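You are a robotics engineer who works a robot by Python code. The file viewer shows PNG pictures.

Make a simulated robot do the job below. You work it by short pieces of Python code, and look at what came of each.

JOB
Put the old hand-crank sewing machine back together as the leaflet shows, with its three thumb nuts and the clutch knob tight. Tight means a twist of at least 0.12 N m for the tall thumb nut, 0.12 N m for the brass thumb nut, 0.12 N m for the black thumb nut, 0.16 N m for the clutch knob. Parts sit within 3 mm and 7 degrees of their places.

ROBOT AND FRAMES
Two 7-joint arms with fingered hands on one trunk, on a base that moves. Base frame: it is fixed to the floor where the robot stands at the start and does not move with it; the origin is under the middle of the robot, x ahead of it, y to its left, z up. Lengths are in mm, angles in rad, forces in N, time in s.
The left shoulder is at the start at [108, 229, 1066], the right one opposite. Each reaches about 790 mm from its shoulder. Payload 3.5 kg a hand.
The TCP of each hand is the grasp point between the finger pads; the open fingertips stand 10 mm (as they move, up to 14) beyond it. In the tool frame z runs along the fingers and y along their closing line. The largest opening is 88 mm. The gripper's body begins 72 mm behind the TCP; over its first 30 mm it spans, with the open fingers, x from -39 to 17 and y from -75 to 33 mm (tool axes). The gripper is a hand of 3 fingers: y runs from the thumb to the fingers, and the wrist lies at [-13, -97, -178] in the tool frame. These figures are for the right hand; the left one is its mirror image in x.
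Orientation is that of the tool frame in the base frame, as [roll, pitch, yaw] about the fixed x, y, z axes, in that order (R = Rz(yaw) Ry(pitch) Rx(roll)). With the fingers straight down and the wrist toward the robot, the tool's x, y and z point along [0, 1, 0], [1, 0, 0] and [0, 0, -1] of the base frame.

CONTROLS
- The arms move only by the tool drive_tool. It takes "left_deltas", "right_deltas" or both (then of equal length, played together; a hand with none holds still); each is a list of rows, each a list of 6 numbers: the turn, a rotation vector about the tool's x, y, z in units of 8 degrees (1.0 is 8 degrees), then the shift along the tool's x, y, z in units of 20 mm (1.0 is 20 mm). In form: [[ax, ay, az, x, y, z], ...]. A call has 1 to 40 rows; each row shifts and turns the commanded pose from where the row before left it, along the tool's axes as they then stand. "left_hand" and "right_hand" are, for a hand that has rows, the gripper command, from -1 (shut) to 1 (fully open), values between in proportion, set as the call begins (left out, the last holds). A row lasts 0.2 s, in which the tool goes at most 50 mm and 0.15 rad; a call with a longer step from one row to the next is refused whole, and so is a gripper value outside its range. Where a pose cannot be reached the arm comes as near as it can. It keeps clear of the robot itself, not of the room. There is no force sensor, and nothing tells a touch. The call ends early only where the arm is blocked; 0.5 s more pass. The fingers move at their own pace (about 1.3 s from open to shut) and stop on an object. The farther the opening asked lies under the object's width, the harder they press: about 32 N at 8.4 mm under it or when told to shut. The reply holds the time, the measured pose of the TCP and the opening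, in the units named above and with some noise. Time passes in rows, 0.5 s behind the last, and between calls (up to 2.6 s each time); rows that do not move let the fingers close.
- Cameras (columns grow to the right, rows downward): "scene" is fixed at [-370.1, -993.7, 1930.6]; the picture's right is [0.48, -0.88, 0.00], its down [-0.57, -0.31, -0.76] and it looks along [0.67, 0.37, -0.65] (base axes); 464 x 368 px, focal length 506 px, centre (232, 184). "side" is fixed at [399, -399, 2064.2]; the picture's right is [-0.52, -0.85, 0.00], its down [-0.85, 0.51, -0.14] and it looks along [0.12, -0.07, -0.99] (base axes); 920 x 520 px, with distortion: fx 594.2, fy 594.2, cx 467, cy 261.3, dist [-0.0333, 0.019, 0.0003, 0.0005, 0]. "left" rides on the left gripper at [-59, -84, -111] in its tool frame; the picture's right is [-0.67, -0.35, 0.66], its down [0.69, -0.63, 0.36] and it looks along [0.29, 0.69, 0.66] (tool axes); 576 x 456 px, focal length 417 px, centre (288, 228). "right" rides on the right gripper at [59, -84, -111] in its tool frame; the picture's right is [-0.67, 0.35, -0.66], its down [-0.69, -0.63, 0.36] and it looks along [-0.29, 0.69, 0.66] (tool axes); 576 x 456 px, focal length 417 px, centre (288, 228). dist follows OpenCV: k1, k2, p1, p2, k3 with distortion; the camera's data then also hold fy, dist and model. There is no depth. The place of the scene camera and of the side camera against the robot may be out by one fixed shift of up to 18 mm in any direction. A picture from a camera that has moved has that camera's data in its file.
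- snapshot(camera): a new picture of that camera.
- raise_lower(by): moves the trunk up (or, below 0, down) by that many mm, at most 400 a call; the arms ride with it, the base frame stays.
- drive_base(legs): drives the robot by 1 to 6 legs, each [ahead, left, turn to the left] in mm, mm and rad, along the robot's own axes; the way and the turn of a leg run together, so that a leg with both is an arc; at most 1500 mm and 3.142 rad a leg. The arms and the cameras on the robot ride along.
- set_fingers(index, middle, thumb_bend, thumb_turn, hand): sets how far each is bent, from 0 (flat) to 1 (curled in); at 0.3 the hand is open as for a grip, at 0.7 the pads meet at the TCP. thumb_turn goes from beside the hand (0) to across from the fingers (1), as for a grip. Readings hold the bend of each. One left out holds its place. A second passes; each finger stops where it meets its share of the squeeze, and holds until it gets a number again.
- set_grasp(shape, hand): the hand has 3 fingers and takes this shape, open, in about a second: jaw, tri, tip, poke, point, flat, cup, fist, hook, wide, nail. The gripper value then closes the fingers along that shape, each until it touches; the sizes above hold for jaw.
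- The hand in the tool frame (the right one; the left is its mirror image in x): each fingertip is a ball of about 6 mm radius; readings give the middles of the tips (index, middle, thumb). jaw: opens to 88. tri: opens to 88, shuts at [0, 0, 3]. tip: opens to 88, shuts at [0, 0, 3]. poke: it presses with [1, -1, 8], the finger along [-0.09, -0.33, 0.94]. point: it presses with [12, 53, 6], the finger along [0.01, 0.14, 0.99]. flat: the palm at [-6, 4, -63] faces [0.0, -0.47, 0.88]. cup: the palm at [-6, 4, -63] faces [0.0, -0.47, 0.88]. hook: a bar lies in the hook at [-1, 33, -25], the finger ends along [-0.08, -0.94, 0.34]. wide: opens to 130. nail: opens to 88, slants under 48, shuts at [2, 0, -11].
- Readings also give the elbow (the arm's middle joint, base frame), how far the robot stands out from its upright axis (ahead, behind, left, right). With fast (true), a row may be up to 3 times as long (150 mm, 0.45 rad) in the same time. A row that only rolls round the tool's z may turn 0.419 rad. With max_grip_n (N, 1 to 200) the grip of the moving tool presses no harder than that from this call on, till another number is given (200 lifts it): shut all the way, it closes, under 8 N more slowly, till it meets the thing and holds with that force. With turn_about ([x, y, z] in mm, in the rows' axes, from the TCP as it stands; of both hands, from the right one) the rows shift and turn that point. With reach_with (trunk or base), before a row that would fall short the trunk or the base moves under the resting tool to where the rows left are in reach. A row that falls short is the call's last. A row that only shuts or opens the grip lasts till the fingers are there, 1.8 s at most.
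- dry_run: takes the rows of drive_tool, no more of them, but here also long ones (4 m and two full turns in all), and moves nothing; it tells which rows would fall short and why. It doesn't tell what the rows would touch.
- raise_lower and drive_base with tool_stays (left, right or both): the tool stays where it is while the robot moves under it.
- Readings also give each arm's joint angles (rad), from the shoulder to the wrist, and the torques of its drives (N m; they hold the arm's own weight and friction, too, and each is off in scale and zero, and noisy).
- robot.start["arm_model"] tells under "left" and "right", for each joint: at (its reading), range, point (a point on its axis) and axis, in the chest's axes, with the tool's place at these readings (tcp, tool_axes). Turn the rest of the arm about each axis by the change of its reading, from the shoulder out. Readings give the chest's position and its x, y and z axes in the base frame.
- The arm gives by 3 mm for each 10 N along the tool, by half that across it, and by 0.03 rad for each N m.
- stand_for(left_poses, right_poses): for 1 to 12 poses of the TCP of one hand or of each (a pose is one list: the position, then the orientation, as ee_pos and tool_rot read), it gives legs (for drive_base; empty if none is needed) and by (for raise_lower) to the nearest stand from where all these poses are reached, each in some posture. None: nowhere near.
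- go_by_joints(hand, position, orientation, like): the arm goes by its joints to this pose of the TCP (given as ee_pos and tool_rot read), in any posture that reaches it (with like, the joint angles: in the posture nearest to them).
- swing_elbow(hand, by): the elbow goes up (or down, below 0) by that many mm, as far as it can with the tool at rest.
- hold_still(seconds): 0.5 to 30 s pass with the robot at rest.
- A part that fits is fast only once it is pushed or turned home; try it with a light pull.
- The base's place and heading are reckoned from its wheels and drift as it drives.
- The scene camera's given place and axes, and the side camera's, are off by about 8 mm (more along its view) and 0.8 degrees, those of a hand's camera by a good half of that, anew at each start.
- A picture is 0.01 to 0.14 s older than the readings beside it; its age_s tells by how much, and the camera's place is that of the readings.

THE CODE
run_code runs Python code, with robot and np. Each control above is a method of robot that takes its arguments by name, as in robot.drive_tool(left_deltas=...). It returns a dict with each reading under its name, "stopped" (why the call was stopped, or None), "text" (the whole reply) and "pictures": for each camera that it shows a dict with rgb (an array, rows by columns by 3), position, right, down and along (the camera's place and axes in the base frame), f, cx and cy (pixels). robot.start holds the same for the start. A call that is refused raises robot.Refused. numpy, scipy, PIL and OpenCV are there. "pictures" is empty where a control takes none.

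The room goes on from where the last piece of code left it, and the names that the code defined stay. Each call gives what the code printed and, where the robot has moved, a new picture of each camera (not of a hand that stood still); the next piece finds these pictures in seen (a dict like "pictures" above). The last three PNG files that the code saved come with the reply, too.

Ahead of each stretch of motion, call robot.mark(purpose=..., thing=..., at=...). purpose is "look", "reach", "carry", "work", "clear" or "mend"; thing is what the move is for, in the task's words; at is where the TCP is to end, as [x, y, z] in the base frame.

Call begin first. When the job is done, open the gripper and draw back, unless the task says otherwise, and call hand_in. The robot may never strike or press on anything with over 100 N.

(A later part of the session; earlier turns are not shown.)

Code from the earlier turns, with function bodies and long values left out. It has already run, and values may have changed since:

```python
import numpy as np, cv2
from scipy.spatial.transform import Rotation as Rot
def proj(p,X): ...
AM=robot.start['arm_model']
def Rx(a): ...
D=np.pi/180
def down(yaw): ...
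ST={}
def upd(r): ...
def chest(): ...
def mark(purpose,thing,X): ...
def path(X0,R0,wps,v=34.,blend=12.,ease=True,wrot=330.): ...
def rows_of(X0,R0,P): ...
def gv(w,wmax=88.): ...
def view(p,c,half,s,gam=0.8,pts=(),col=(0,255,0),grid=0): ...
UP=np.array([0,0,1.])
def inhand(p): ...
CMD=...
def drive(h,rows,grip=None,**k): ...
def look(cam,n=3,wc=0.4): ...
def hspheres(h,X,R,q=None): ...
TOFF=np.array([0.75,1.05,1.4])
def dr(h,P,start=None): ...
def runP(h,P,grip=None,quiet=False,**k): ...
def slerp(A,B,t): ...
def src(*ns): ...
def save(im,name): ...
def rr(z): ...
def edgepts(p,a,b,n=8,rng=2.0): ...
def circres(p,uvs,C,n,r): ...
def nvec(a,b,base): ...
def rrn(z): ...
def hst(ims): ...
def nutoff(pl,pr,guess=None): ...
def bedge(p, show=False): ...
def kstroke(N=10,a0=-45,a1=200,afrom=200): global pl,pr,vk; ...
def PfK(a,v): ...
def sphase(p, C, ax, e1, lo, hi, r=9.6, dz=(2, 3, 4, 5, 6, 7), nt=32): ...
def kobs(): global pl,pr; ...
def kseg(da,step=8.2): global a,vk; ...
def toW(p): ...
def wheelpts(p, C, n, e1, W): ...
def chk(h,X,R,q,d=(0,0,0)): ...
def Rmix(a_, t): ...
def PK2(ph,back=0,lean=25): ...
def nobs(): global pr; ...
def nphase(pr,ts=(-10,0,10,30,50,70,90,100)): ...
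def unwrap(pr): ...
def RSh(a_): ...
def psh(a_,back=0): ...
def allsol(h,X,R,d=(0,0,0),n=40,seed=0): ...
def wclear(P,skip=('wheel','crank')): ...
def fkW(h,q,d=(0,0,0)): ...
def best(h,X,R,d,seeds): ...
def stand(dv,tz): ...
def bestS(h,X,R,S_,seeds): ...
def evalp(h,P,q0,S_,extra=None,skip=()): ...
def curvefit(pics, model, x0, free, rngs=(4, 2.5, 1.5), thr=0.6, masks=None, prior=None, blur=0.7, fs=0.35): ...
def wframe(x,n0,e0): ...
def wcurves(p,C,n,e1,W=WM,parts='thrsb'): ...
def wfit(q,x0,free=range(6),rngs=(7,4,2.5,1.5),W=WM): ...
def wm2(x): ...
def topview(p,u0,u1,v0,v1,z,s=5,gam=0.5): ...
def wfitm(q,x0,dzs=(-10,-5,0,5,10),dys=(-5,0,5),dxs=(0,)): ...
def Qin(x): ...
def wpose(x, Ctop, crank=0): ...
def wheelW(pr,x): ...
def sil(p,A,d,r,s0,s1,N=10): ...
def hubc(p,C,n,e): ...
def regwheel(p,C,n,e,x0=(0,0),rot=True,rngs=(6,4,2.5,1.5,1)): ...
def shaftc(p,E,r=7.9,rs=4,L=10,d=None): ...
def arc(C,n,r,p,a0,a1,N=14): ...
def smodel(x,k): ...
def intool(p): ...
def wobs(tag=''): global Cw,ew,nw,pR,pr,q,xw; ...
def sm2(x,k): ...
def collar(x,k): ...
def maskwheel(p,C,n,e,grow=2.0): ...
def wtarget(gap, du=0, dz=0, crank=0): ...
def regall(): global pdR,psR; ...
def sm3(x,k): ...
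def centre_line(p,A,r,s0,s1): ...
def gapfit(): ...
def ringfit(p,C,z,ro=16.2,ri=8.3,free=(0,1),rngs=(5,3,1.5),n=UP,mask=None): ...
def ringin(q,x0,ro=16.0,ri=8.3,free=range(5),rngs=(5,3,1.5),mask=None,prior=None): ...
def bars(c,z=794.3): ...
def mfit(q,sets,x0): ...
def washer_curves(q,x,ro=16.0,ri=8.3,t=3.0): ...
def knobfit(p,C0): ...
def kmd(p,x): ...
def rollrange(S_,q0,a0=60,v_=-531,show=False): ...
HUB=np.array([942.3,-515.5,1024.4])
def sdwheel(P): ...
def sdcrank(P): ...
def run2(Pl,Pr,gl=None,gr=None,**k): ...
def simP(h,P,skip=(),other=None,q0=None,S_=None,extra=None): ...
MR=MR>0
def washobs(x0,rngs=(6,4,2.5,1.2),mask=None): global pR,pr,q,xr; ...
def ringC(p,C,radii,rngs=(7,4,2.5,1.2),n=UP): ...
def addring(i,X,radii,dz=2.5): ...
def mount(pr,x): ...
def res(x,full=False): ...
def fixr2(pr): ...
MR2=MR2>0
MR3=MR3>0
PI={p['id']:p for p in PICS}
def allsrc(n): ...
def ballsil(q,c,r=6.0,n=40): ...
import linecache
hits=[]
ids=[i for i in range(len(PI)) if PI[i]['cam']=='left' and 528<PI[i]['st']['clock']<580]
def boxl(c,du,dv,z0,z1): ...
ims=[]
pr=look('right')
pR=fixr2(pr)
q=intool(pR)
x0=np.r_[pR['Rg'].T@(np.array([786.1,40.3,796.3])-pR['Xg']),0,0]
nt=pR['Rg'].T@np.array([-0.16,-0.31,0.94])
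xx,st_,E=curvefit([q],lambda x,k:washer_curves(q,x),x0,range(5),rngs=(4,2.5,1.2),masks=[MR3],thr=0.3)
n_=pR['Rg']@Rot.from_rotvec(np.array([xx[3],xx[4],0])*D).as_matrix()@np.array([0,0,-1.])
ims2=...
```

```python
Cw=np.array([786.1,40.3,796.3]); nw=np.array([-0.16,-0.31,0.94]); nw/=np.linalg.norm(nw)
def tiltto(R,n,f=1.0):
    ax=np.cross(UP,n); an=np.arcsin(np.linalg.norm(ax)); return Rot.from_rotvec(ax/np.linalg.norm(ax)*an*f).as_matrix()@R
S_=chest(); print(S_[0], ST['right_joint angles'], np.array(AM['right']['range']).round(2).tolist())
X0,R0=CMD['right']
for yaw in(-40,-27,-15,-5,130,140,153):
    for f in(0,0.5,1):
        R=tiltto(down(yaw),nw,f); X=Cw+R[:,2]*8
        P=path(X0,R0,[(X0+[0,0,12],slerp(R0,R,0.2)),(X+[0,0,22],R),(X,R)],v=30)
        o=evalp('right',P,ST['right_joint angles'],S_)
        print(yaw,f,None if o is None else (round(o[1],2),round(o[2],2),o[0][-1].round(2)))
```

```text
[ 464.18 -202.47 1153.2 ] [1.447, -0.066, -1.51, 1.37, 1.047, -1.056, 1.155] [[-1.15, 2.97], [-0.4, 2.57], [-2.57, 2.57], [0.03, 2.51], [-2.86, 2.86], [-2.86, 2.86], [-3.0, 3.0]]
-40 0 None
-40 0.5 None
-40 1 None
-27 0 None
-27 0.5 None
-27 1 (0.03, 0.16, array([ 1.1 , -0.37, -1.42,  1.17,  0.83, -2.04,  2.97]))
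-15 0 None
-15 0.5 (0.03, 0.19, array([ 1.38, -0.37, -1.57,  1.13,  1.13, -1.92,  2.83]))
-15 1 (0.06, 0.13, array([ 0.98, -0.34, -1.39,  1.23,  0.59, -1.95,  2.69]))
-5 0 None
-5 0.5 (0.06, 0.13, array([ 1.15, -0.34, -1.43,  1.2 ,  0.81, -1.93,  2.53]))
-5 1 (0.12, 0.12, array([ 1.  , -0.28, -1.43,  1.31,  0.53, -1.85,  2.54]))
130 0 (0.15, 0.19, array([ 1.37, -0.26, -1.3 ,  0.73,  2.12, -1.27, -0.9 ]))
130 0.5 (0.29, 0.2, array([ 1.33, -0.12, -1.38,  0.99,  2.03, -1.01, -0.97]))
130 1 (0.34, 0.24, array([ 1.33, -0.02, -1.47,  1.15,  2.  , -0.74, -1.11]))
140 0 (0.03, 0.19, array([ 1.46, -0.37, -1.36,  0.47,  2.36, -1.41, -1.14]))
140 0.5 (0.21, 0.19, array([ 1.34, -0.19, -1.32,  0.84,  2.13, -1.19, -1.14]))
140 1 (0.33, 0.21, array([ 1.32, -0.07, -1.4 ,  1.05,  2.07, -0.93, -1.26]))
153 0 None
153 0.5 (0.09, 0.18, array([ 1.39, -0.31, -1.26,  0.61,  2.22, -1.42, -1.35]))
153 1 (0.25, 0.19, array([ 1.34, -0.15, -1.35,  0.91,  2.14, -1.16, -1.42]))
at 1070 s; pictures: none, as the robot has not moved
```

```python
Rg1=tiltto(down(143),nw,1.0); TT=np.array([3.2,-0.5,-8.8])
Xg1=Cw-Rg1@TT
Xh=Cw-Rg1@np.array([3.2,-0.5,20])
X0,R0=CMD['right']
P1=path(X0,R0,[(X0+[0,0,10],slerp(R0,Rg1,0.1)),(Xh,Rg1)],v=34,blend=15)
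print(Xh.round(1),Xg1.round(1))
Sl=hspheres('left',*CMD['left'])
Q,m,e,b=simP('right',P1,other=Sl)
TW1=np.array([797.1,50.8,796.3]); Rp=down(122); Cp=np.array([797.1,50.8,800.6]); Xp=Cp-Rp@TT
P2=path(Xh,Rg1,[(Xg1,Rg1)],v=10)
def wpath(Cs,Rs): return [(c-r@TT,r) for c,r in zip(Cs,Rs)]
fs_=[0.15,0.45,0.75,1.0,1.0]
Cs=[Cw+nw*4.0,Cw+nw*4+[4,4,2.5],Cp+[-2.5,-2.5,3.0],Cp+[0,0,1.5],Cp]
P3=wpath(Cs,[slerp(Rg1,Rp,f) for f in fs_])
simP('right',P1+P2+P3,other=Sl)
print(np.round(rows_of(Xg1,Rg1,P3),2))
# clearance of washer's underside to the bars/board on the way
B=np.concatenate(boxl((797.1-7.3,50.8),4,16,796.2,796.3)+boxl((797.1+7.3,50.8),4,16,796.2,796.3))
for (X,R) in [(Xg1,Rg1)]+P3:
    L=(B-X)@R-TT; r_=np.hypot(L[:,0],L[:,1]); k=(r_>8.3)&(r_<16.5)
    print((X+R@TT).round(1),'gap',(L[k,2]-3).min().round(1))
print(dr('right',P1)['text'][:300])
```

```text
[784.3  36.8 816.2] [788.9  45.7 789.2]
right rows 17 err 0.2 dq 0.23 m 0.34 q [ 1.38 -0.02 -1.4   1.15  2.09 -0.97 -1.21] 
    clear [(14.9, 'board', 1, 0), (22.1, 'table', 1, 0), (34.5, 'tstud', 17, 13)] other 130
right rows 27 err 0.2 dq 0.23 m 0.14 q [ 1.46 -0.26 -1.45  0.69  2.25 -1.1  -0.87] 
    clear [(-9.8, 'board', 1, 21), (-2.6, 'table', 1, 21), (34.5, 'tstud', 17, 13)] other 130
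[[ 0.13  0.36  0.39  0.02 -0.02 -0.19]
 [ 0.27  0.72  0.78 -0.26 -0.05 -0.02]
 [ 0.27  0.72  0.78 -0.33 -0.02  0.03]
 [ 0.22  0.6   0.65 -0.13 -0.    0.1 ]
 [ 0.    0.    0.    0.    0.    0.08]]
[786.1  40.3 796.3] gap 0.4
[785.5  39.1 800.1] gap 3.5
[789.5  43.1 802.6] gap 4.4
[794.6  48.3 803.6] gap 3.5
[797.1  50.8 802.1] gap 2.8
[797.1  50.8 800.6] gap 1.3
every row is in reach
right fingertips at the last pose, as now bent (base frame): [[650.0, -430.0, 811.0], [665.0, -426.0, 816.0], [659.0, -433.0, 814.0]]
at 1070 s; pictures: scene, side
```

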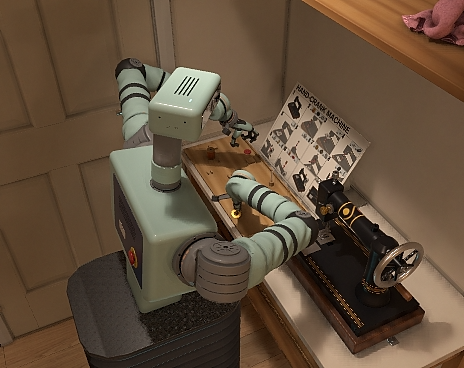

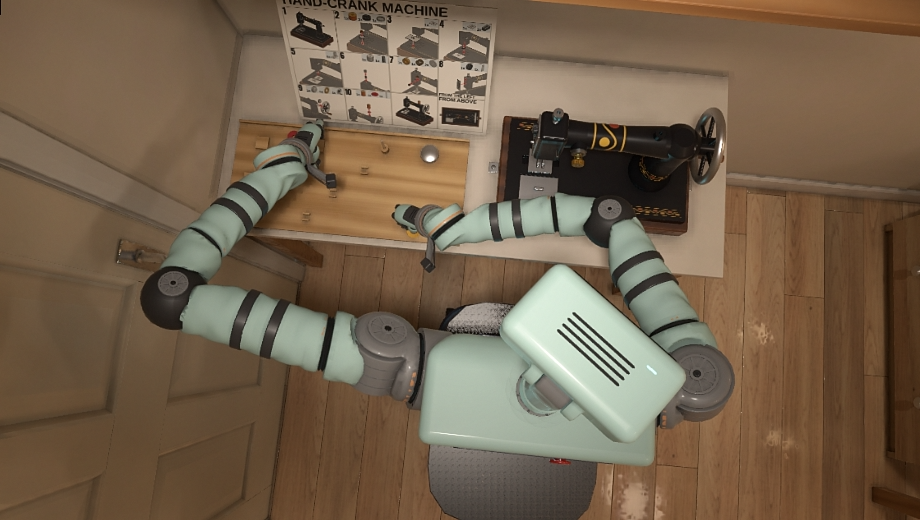

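```python
mark('mend','brass washer',Xg1)
runP('right',P1,quiet=True)
upd(robot.set_grasp(shape='nail',hand='right'))
Xq=Cw-Rg1@np.array([3.2,-0.5,-1.0])
P=[CMD['right']]*2+path(*CMD['right'],[(Xq,Rg1)],v=7)
runP('right',P,grip=gv(37),max_grip_n=3)
pr=look('right'); pR=fixr2(pr); q=intool(pR)
x0=np.r_[pR['Rg'].T@(Cw-pR['Xg']),0,0]
xr,st_,E=curvefit([q],lambda x,k:washer_curves(q,x),x0,range(5),rngs=(8,5,2.5,1.2),masks=[None],thr=0.3)
print(x0.round(1),xr.round(2),st_,ST['right_fingertips'],ST['right_width'])
tips=np.array(ST['right_fingertips'])
save(view(q,proj(q,np.array([0,0,-2.])).ravel(),(90,90),5,gam=0.55,pts=[np.concatenate([ballsil(q,t) for t in tips[[0,2]]]),np.concatenate(washer_curves(q,xr))]),'a.png')
```

```text
right t 1077.1 cmd [787.7  43.3 796.5] rd [ 0.9  0.9 -0.5] G [1.3 0.3 1.4] rot [0.  0.2 0.2] w 37.3 tq [11.46, 0.87, 4.56, 1.9, 0.23, 0.37, 0.06]
     q [ 1.4  -0.07 -1.48  1.05  2.2  -0.92 -1.32]
[ 3.9 -0.2 -1.   0.   0. ] [ 3.94 -0.82 -0.75  0.17 -0.28] (145, 0.2) [[0.8, 24.3, -11.8], [-7.0, -3.3, -39.1], [1.1, -25.6, -10.8]] 37.3
at 1077 s; pictures: scene, right, side, a.png
```

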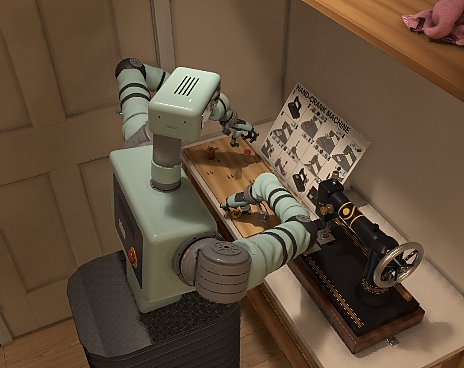

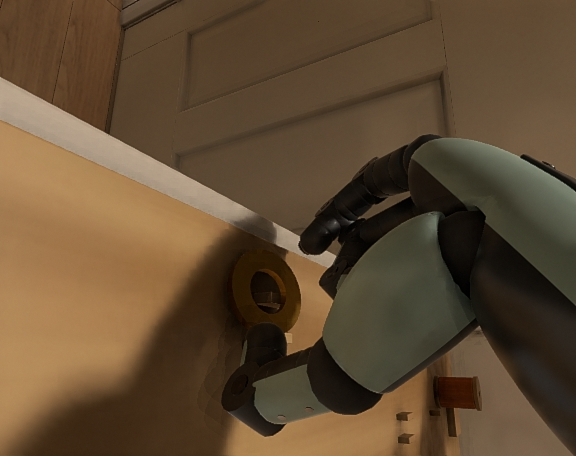

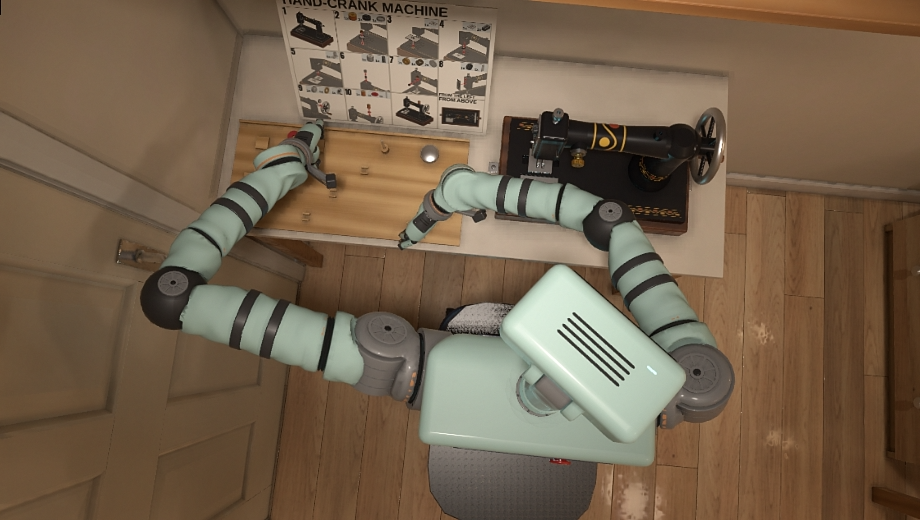

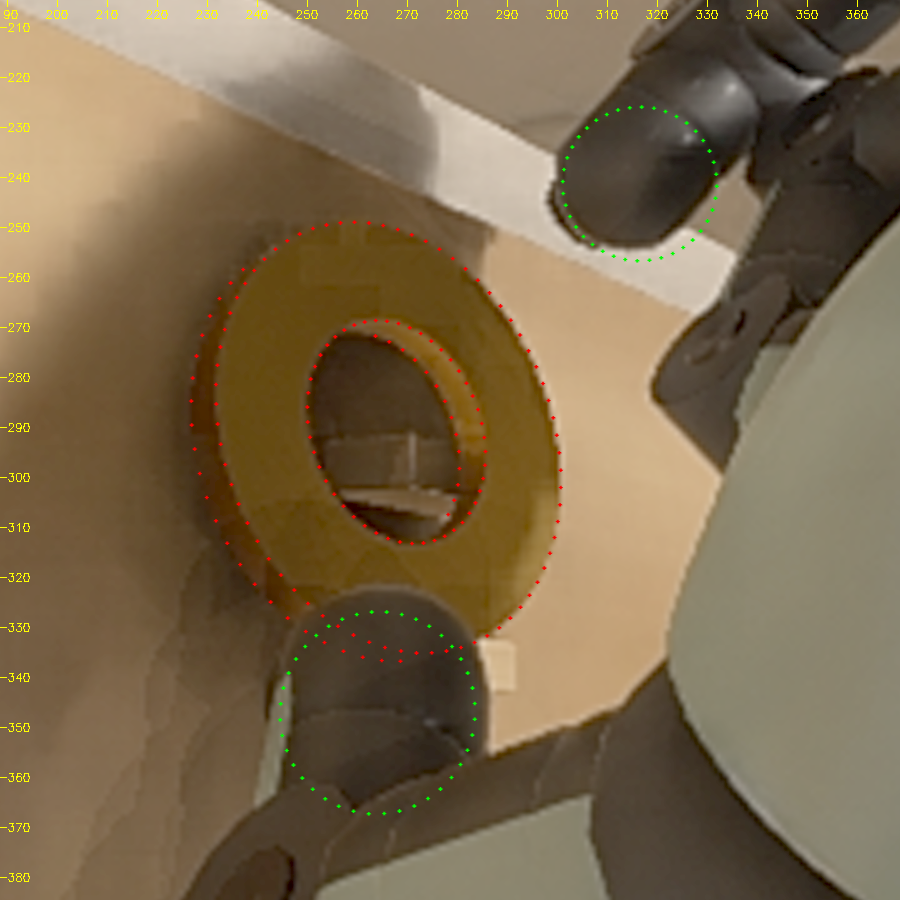

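```python
TT=np.array([2.5,-0.2,-8.4]); X,R=CMD['right']
Xg1=X+R@(xr[:3]-TT)
runP('right',path(X,R,[(Xg1,R)],v=5),quiet=True)
def wfit1(x0,rngs=(5,2.5,1.2),mask=None):
    global pr,pR,q,xr
    pr=look('right'); pR=fixr2(pr); q=intool(pR)
    xr,st_,E=curvefit([q],lambda x,k:washer_curves(q,x),x0,range(5),rngs=rngs,masks=[mask],thr=0.3)
    print(ST['clock'],xr.round(2),st_,'W',(pR['Xg']+pR['Rg']@xr[:3]).round(1),ST['right_fingertips'],ST['right_width'])
    tips=np.array(ST['right_fingertips'])
    return view(q,proj(q,np.array([0,0,-2.])).ravel(),(80,80),5,gam=0.55,pts=[np.concatenate([ballsil(q,t) for t in tips]),np.concatenate(washer_curves(q,xr))])
ia=wfit1(np.r_[TT,0,0])
if abs(xr[0]-TT[0])<0.9 and abs(xr[2]-TT[2])<1.2:
    drive('right',[[0]*6],grip=-1,max_grip_n=3)
    ib=wfit1(xr); save(hst([ia,ib]),'a.png')
else: save(ia,'a.png')
```

```text
1078.1 [ 1.94  0.06 -8.54  0.32 -0.19] (145, 0.2) W [785.9  39.6 796. ] [[0.8, 24.3, -11.8], [-7.0, -3.3, -39.1], [1.1, -25.6, -10.8]] 37.3
1079.4 [ 1.95 -0.83 -8.67 -0.38 -0.39] (141, 0.19) W [786.8  39.1 796.2] [[1.0, 17.2, -11.7], [-6.9, -3.2, -44.2], [0.8, -20.0, -12.1]] 26.0
at 1079 s; pictures: scene, right, side, a.png
```

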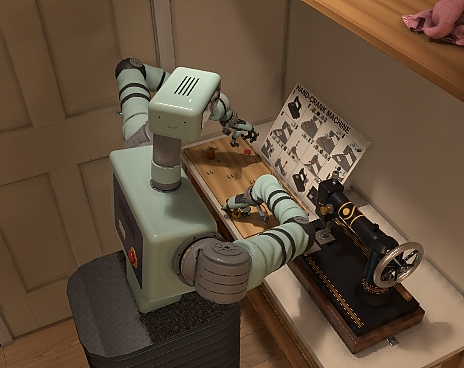

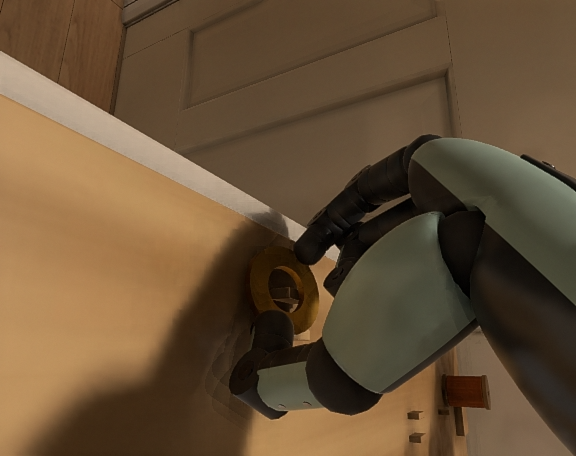

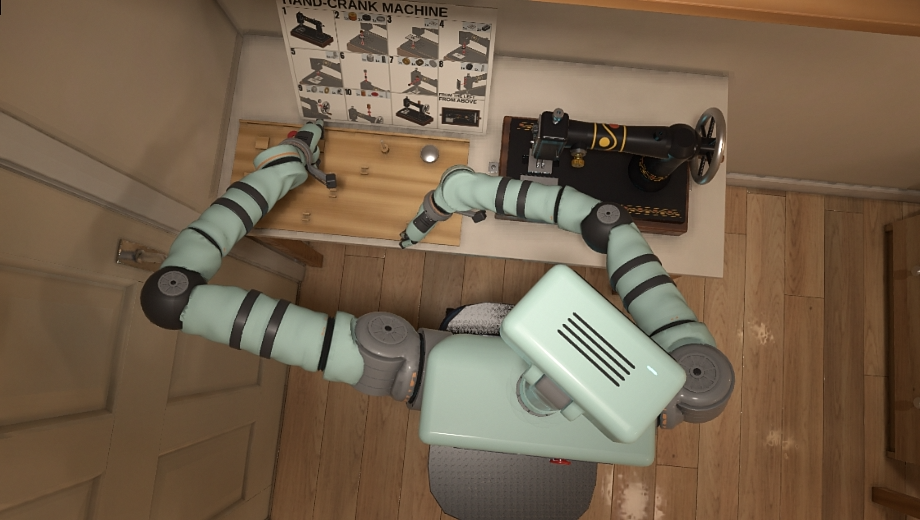

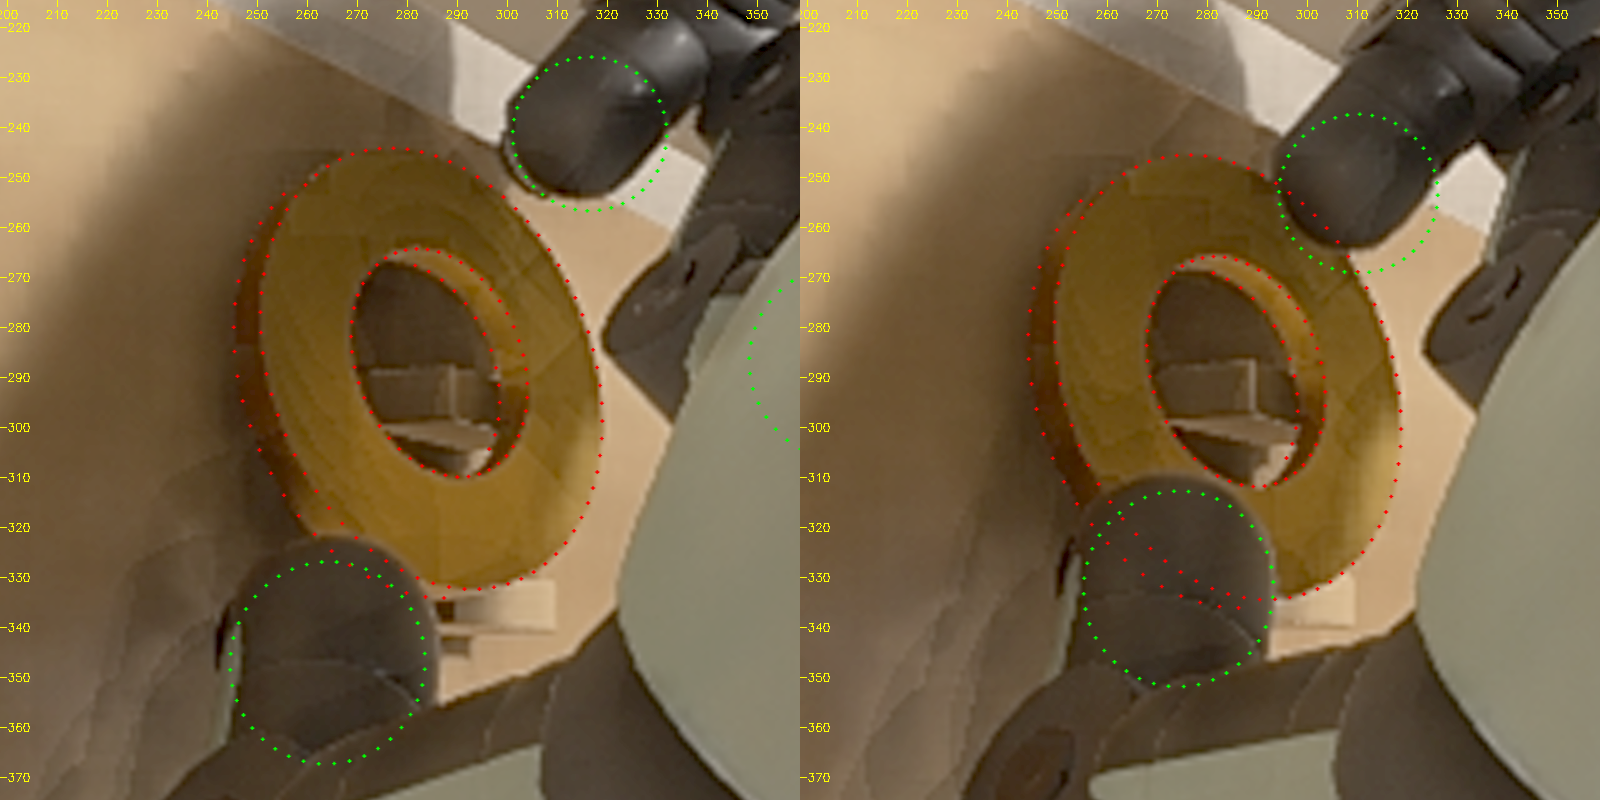

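```python
X,R=CMD['right']; TT=xr[:3].copy(); C0=X+R@TT; off=np.array([786.6,39.4,796.1])-C0; print(off.round(1))
Rp=down(117); Cp=np.array([796.6,50.5,800.0])-off
Cs=[C0+nw*4.0,C0+nw*4+[4,4,2.5],Cp+[-2.5,-2.5,3.0],Cp+[0,0,1.5],Cp]
P3=wpath(Cs,[slerp(R,Rp,f) for f in [0.13,0.38,0.63,0.88,1.0]])
print(np.linalg.norm(np.array(rows_of(X,R,P3))[:,:3],axis=1)*8)
Q,m,e,b=simP('right',P3,skip=('board','table'))
if m>0.1 and e<1:
    runP('right',P3)
    ia=wfit1(xr,rngs=(8,5,2.5,1.2)); save(ia,'a.png')
```

```text
[-0.2 -0.2 -0.1]
[4.28 8.23 8.23 8.23 3.95]
right rows 5 err 0.0 dq 0.14 m 0.2 q [ 1.53 -0.2  -1.58  0.82  2.3  -0.93 -0.79] 
    clear [] 
right t 1080.8 cmd [798.1  52.3 791.4] rd [0.3 0.8 1.8] G [ 0.8 -0.7  1.4] rot [ 0.  -0.  -0.1] w 25.0 tq [11.23, 1.36, 3.6, 1.13, 0.19, 0.26, 0.06]
     q [ 1.52 -0.2  -1.56  0.82  2.27 -0.94 -0.77]
1080.8 [ 3.38 -1.42 -6.93 -0.05 -0.4 ] (145, 0.19) W [796.1  49.6 799.3] [[1.8, 17.6, -11.1], [-6.9, -3.2, -44.2], [0.5, -19.2, -11.3]] 25.0
at 1081 s; pictures: scene, right, side, a.png
```

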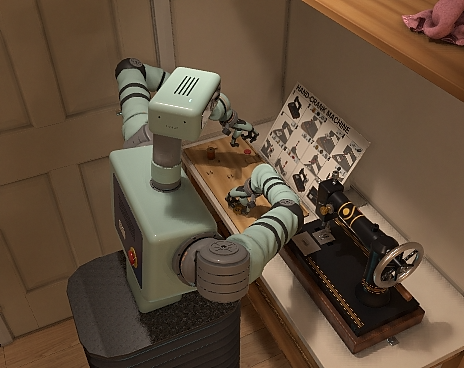

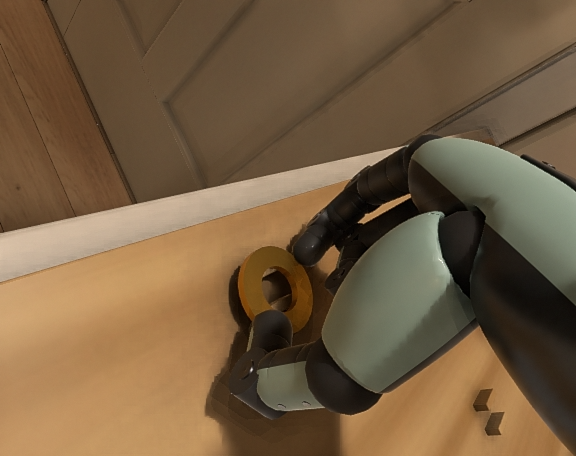

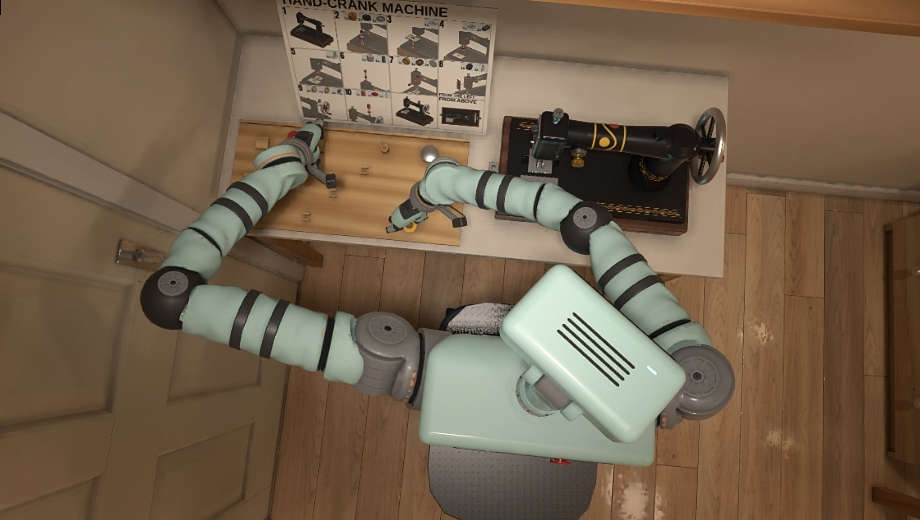

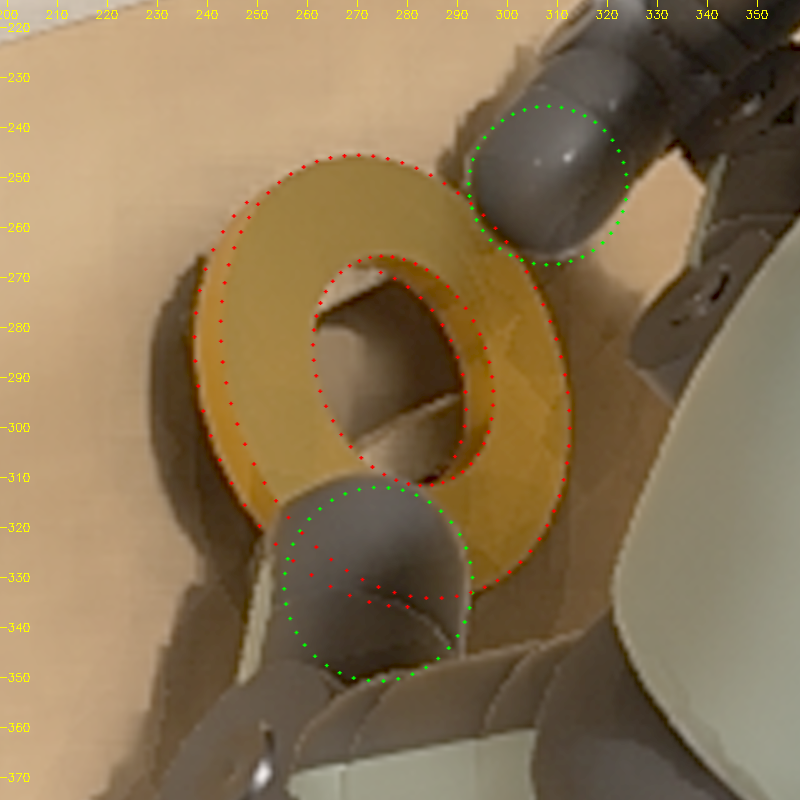

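```python
drive('right',[[0]*6],grip=gv(38))
ia=wfit1(xr); Cw=pR['Xg']+pR['Rg']@xr[:3]
X,R=CMD['right']; Cc=X+R@xr[:3]
Rt=down(66)@Rx(-1*D)
P=path(X,R,[(X+[0,0,12],slerp(R,Rt,0.05)),(np.r_[Cc[:2],814.5],slerp(R,Rt,0.55))],v=26,blend=8)
print(len(P)); runP('right',P,quiet=True)
upd(robot.set_grasp(shape='tri',hand='right'))
T3=np.array([1.5,0.7,0.2]); Xq=Cc-Rt@(T3+[0,0,3.0])
P=path(*CMD['right'],[(Xq,Rt)],v=24)
runP('right',P,grip=gv(38))
ib=wfit1(np.r_[T3+[0,0,3],1,0],rngs=(8,5,2.5,1.2),mask=MR)
save(hst([ia,ib]),'a.png')
```

```text
1082.1 [ 3.46 -0.65 -7.63  0.29 -0.05] (150, 0.19) W [796.   50.  799.4] [[0.6, 24.5, -9.3], [-7.3, -3.6, -39.8], [0.4, -26.3, -10.7]] 37.9
9
right t 1087.3 cmd [796.4  48.9 802.2] rd [0.9 1.2 0.9] G [ 0.6 -0.6  0.2] rot [-0.3  0.   0.4] w 37.8 tq [10.71, 0.86, 5.61, 0.8, -0.1, 0.29, 0.0]
     q [ 1.51 -0.07 -1.59  1.34  1.06 -0.9   1.09]
1087.3 [1.29 1.25 2.98 1.05 0.42] (128, 0.18) W [796.2  50.7 799.6] [[6.2, 25.0, 2.6], [-7.7, 24.9, 2.7], [0.1, -26.4, 1.8]] 37.8
at 1087 s; pictures: scene, right, side, a.png
```

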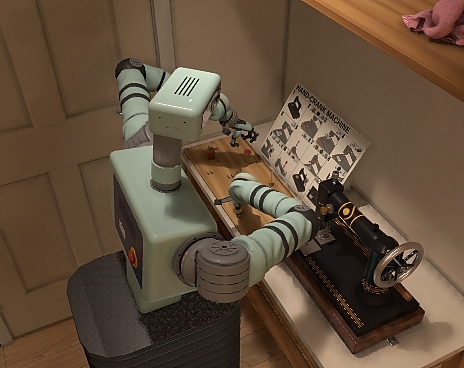

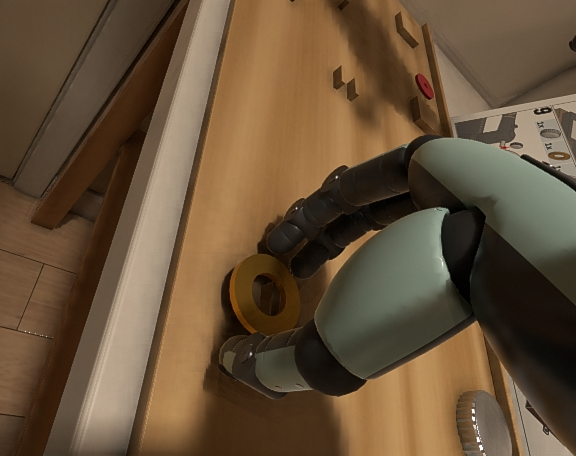

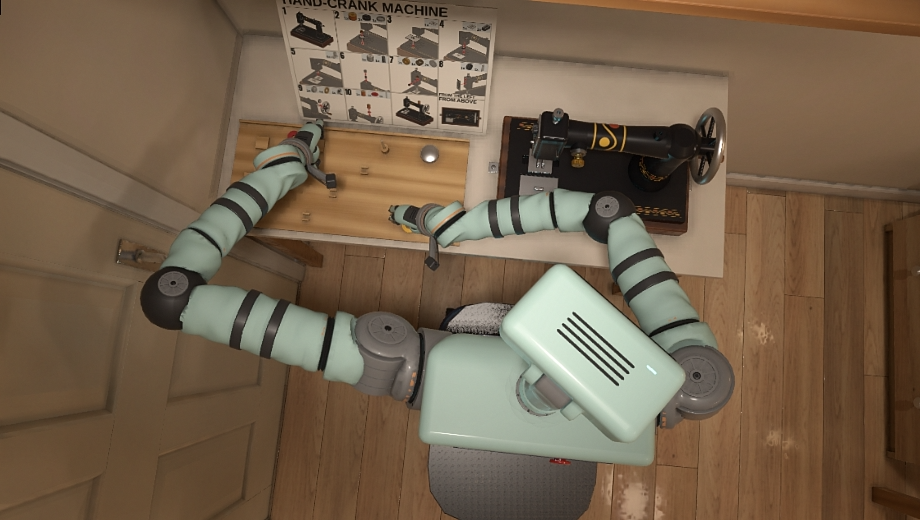

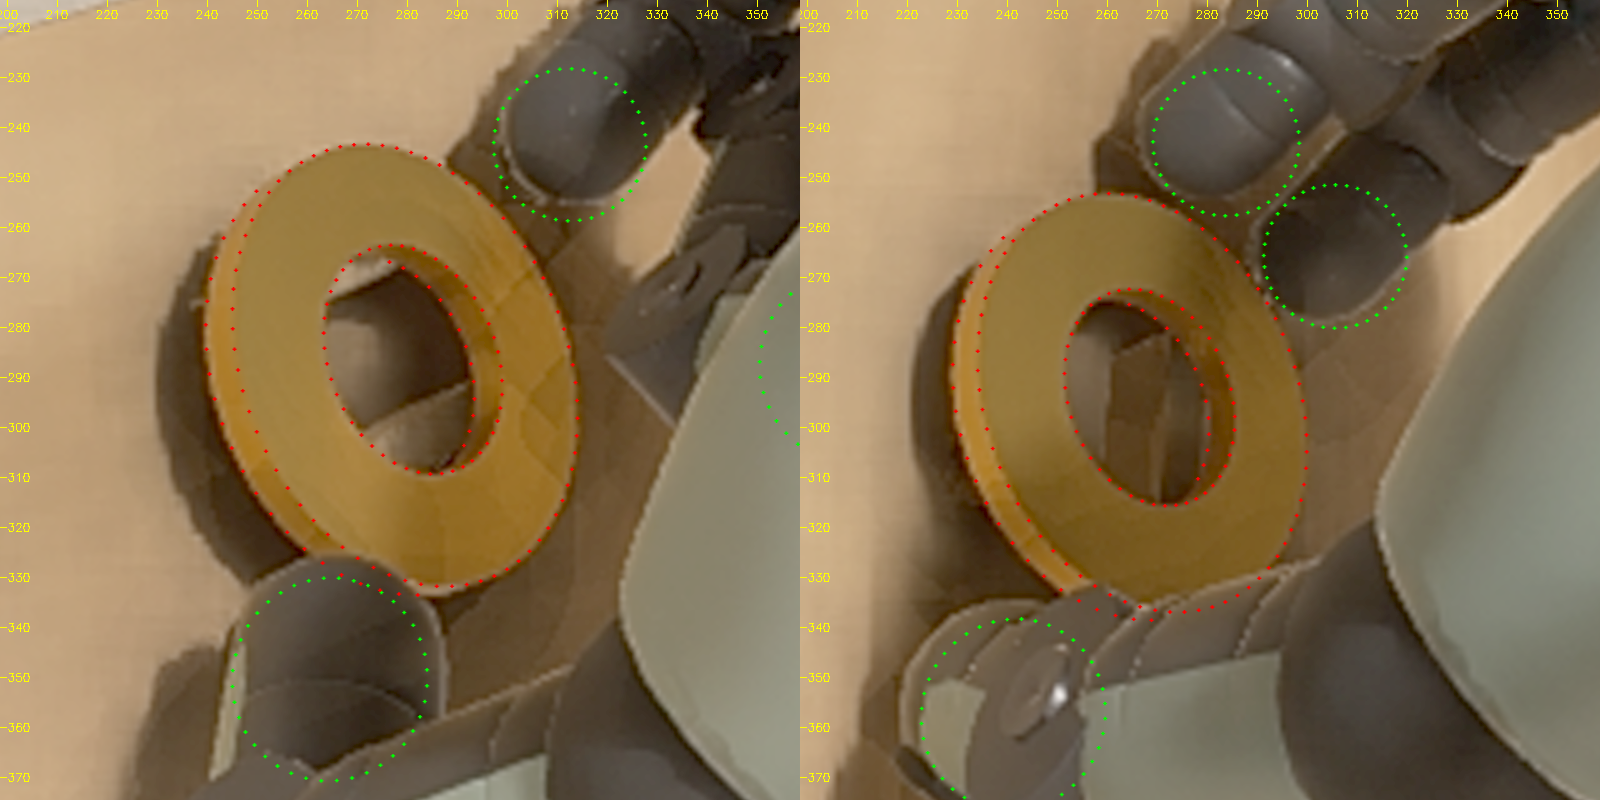

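```python
X,R=CMD['right']; T3=np.array([1.3,0.3,0.0])
runP('right',path(X,R,[(X+R@(xr[:3]-T3),R)],v=4),quiet=True)
ia=wfit1(np.r_[T3,1,0],mask=MR)
if -0.9<xr[2]<0.8:
    drive('right',[[0]*6],grip=-1,max_grip_n=4)
    ib=wfit1(xr,mask=MR2); save(hst([ia,ib]),'a.png')
else: save(ia,'a.png')
```

```text
1087.8 [ 1.5   0.66 -0.15  0.95  0.29] (121, 0.16) W [796.1  50.2 799.5] [[6.2, 25.0, 2.6], [-7.7, 24.9, 2.7], [0.1, -26.4, 1.8]] 38.1
1088.9 [ 2.23 -0.74 -0.3   0.6  -0.07] (88, 0.16) W [794.9  49.1 799.6] [[7.4, 18.2, 3.7], [-8.0, 17.0, 3.0], [0.5, -19.2, 2.5]] 24.7
at 1089 s; pictures: scene, right, side, a.png
```

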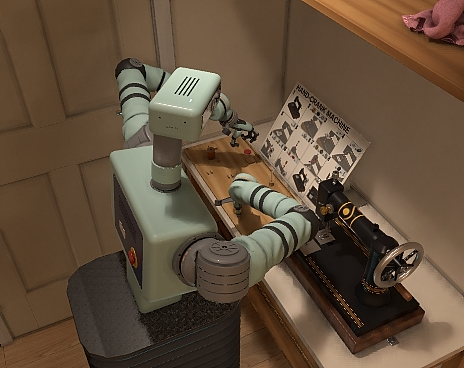

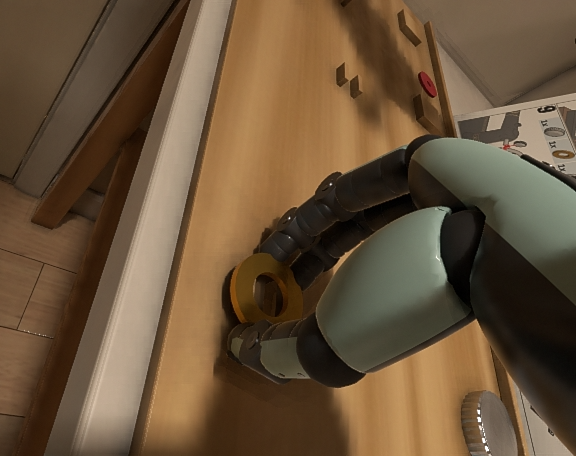

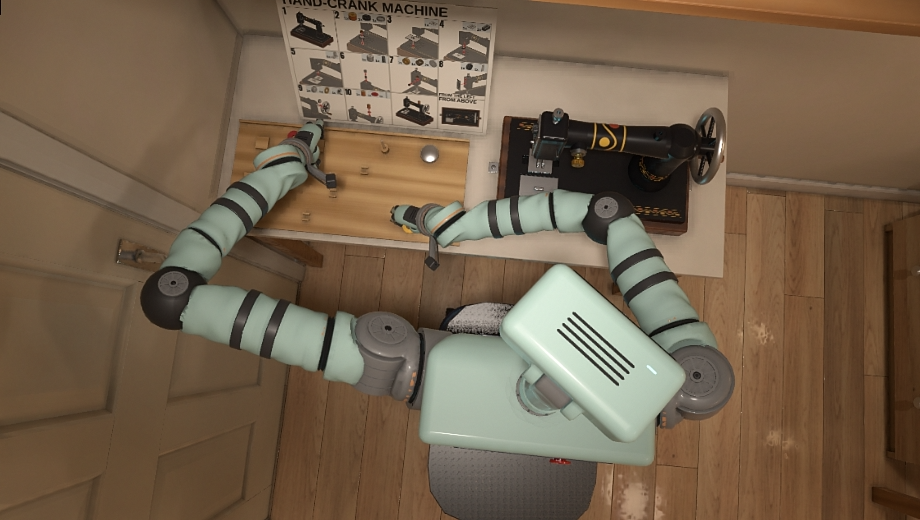

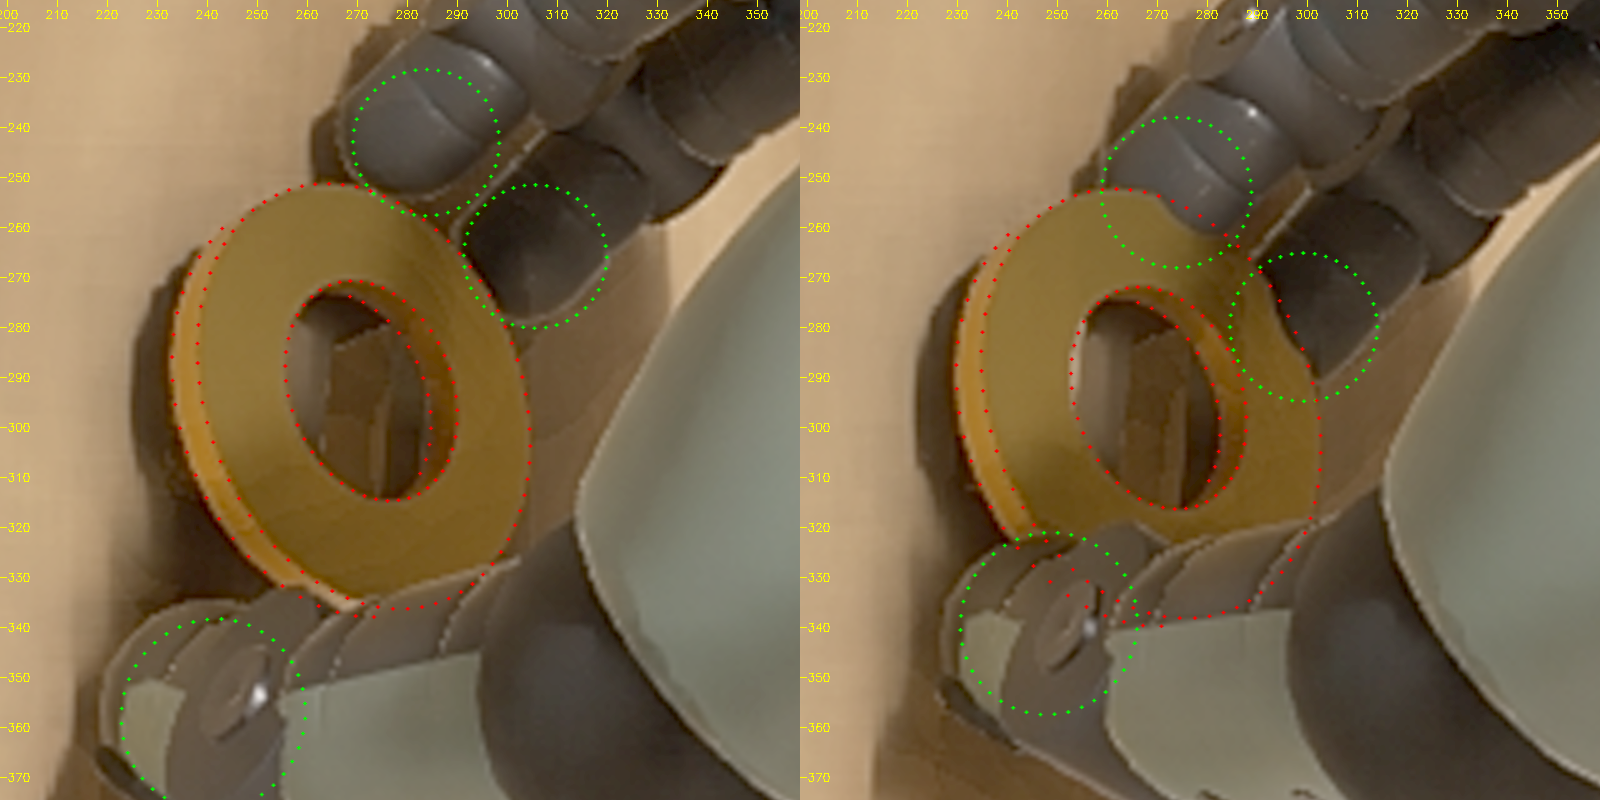

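```python
mark('carry','brass washer',HUB)
X,R=CMD['right']
runP('right',[(X+[0,0,2.5],R),(X+[0,0,6],R),(X+[0,0,8],R)],quiet=True)
ia=wfit1(xr,mask=MR2); save(ia,'a.png')
```

```text
1090.0 [ 2.85 -1.03 -0.96  0.26  0.42] (87, 0.18) W [793.8  50.  809. ] [[7.8, 18.6, 2.7], [-8.0, 17.0, 3.0], [0.5, -19.2, 2.5]] 24.1
at 1090 s; pictures: scene, right, side, a.png
```

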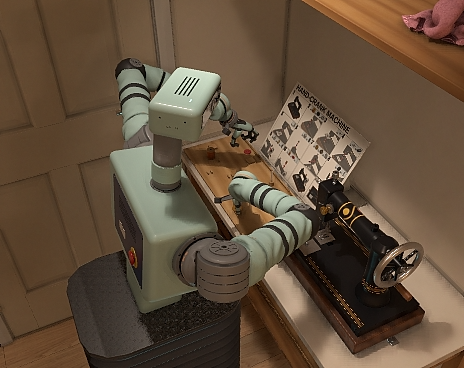

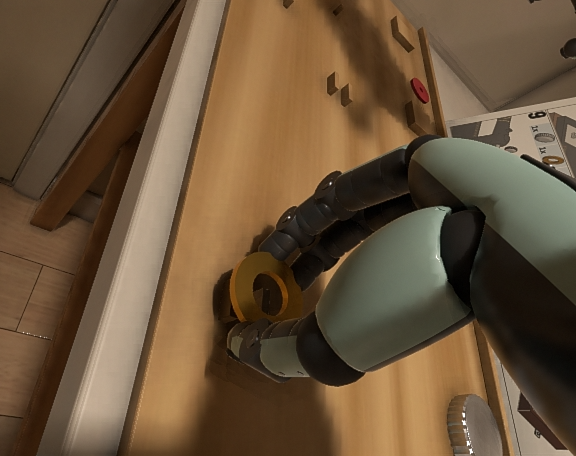

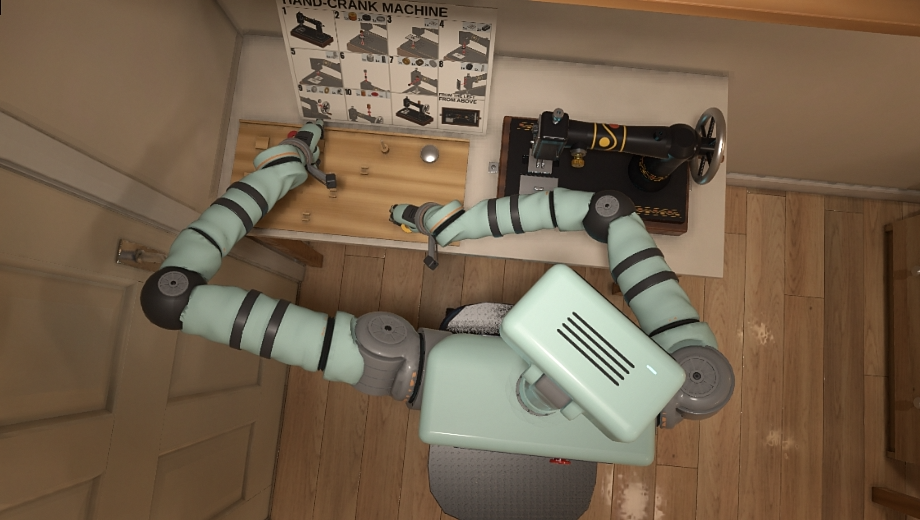

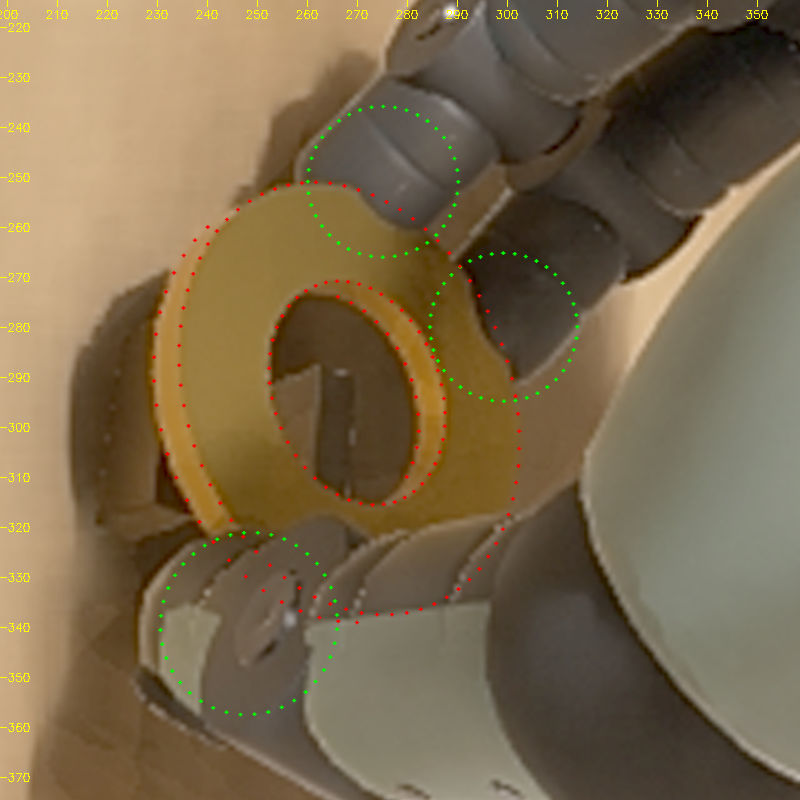

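```python
def wfit2(x0,rngs=(3,2,1.2),mask=None,zfix=None):
    global pr,pR,q,xr
    pr=look('right'); pR=fixr2(pr); q=intool(pR)
    x0=np.array(x0,float)
    xr,st_,E=curvefit([q],lambda x,k:washer_curves(q,x),x0,range(5),rngs=rngs,masks=[MR2 if mask is None else mask],thr=0.3)
    print(ST['clock'],xr.round(2),st_,'px',proj(q,xr[:3]).ravel().round(2),'W',(pR['Xg']+pR['Rg']@xr[:3]).round(1),ST['right_fingertips'],ST['right_width'])
    return view(q,proj(q,np.array([0,0,-2.])).ravel(),(80,80),5,gam=0.55,pts=[np.concatenate(washer_curves(q,xr))])
print(proj(q,np.array([2.23,-0.74,-0.3])).round(2))
ia=wfit2(xr); ia=wfit2(xr)
upd(robot.hold_still(seconds=1.2))
ib=wfit2(xr); ib=wfit2(xr)
save(hst([ia,ib]),'a.png')
```

```text
[270.8  293.69]
1090.0 [ 2.9  -1.12 -1.08  0.3   0.42] (86, 0.18) px [270.51 292.74] W [793.7  50.  809.1] [[7.8, 18.6, 2.7], [-8.0, 17.0, 3.0], [0.5, -19.2, 2.5]] 24.1
1090.0 [ 2.94 -1.2  -1.18  0.34  0.54] (86, 0.17) px [270.53 292.74] W [793.7  49.9 809.2] [[7.8, 18.6, 2.7], [-8.0, 17.0, 3.0], [0.5, -19.2, 2.5]] 24.1
1091.2 [ 2.88 -1.1  -1.03  0.27  0.48] (88, 0.18) px [270.49 292.75] W [793.8  49.9 809.1] [[7.8, 18.6, 2.7], [-8.0, 17.0, 3.0], [0.5, -19.2, 2.5]] 24.1
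1091.2 [ 2.88 -1.07 -1.01  0.26  0.42] (87, 0.18) px [270.48 292.71] W [793.8  49.9 809.1] [[7.8, 18.6, 2.7], [-8.0, 17.0, 3.0], [0.5, -19.2, 2.5]] 24.1
at 1091 s; pictures: scene, side, a.png
```

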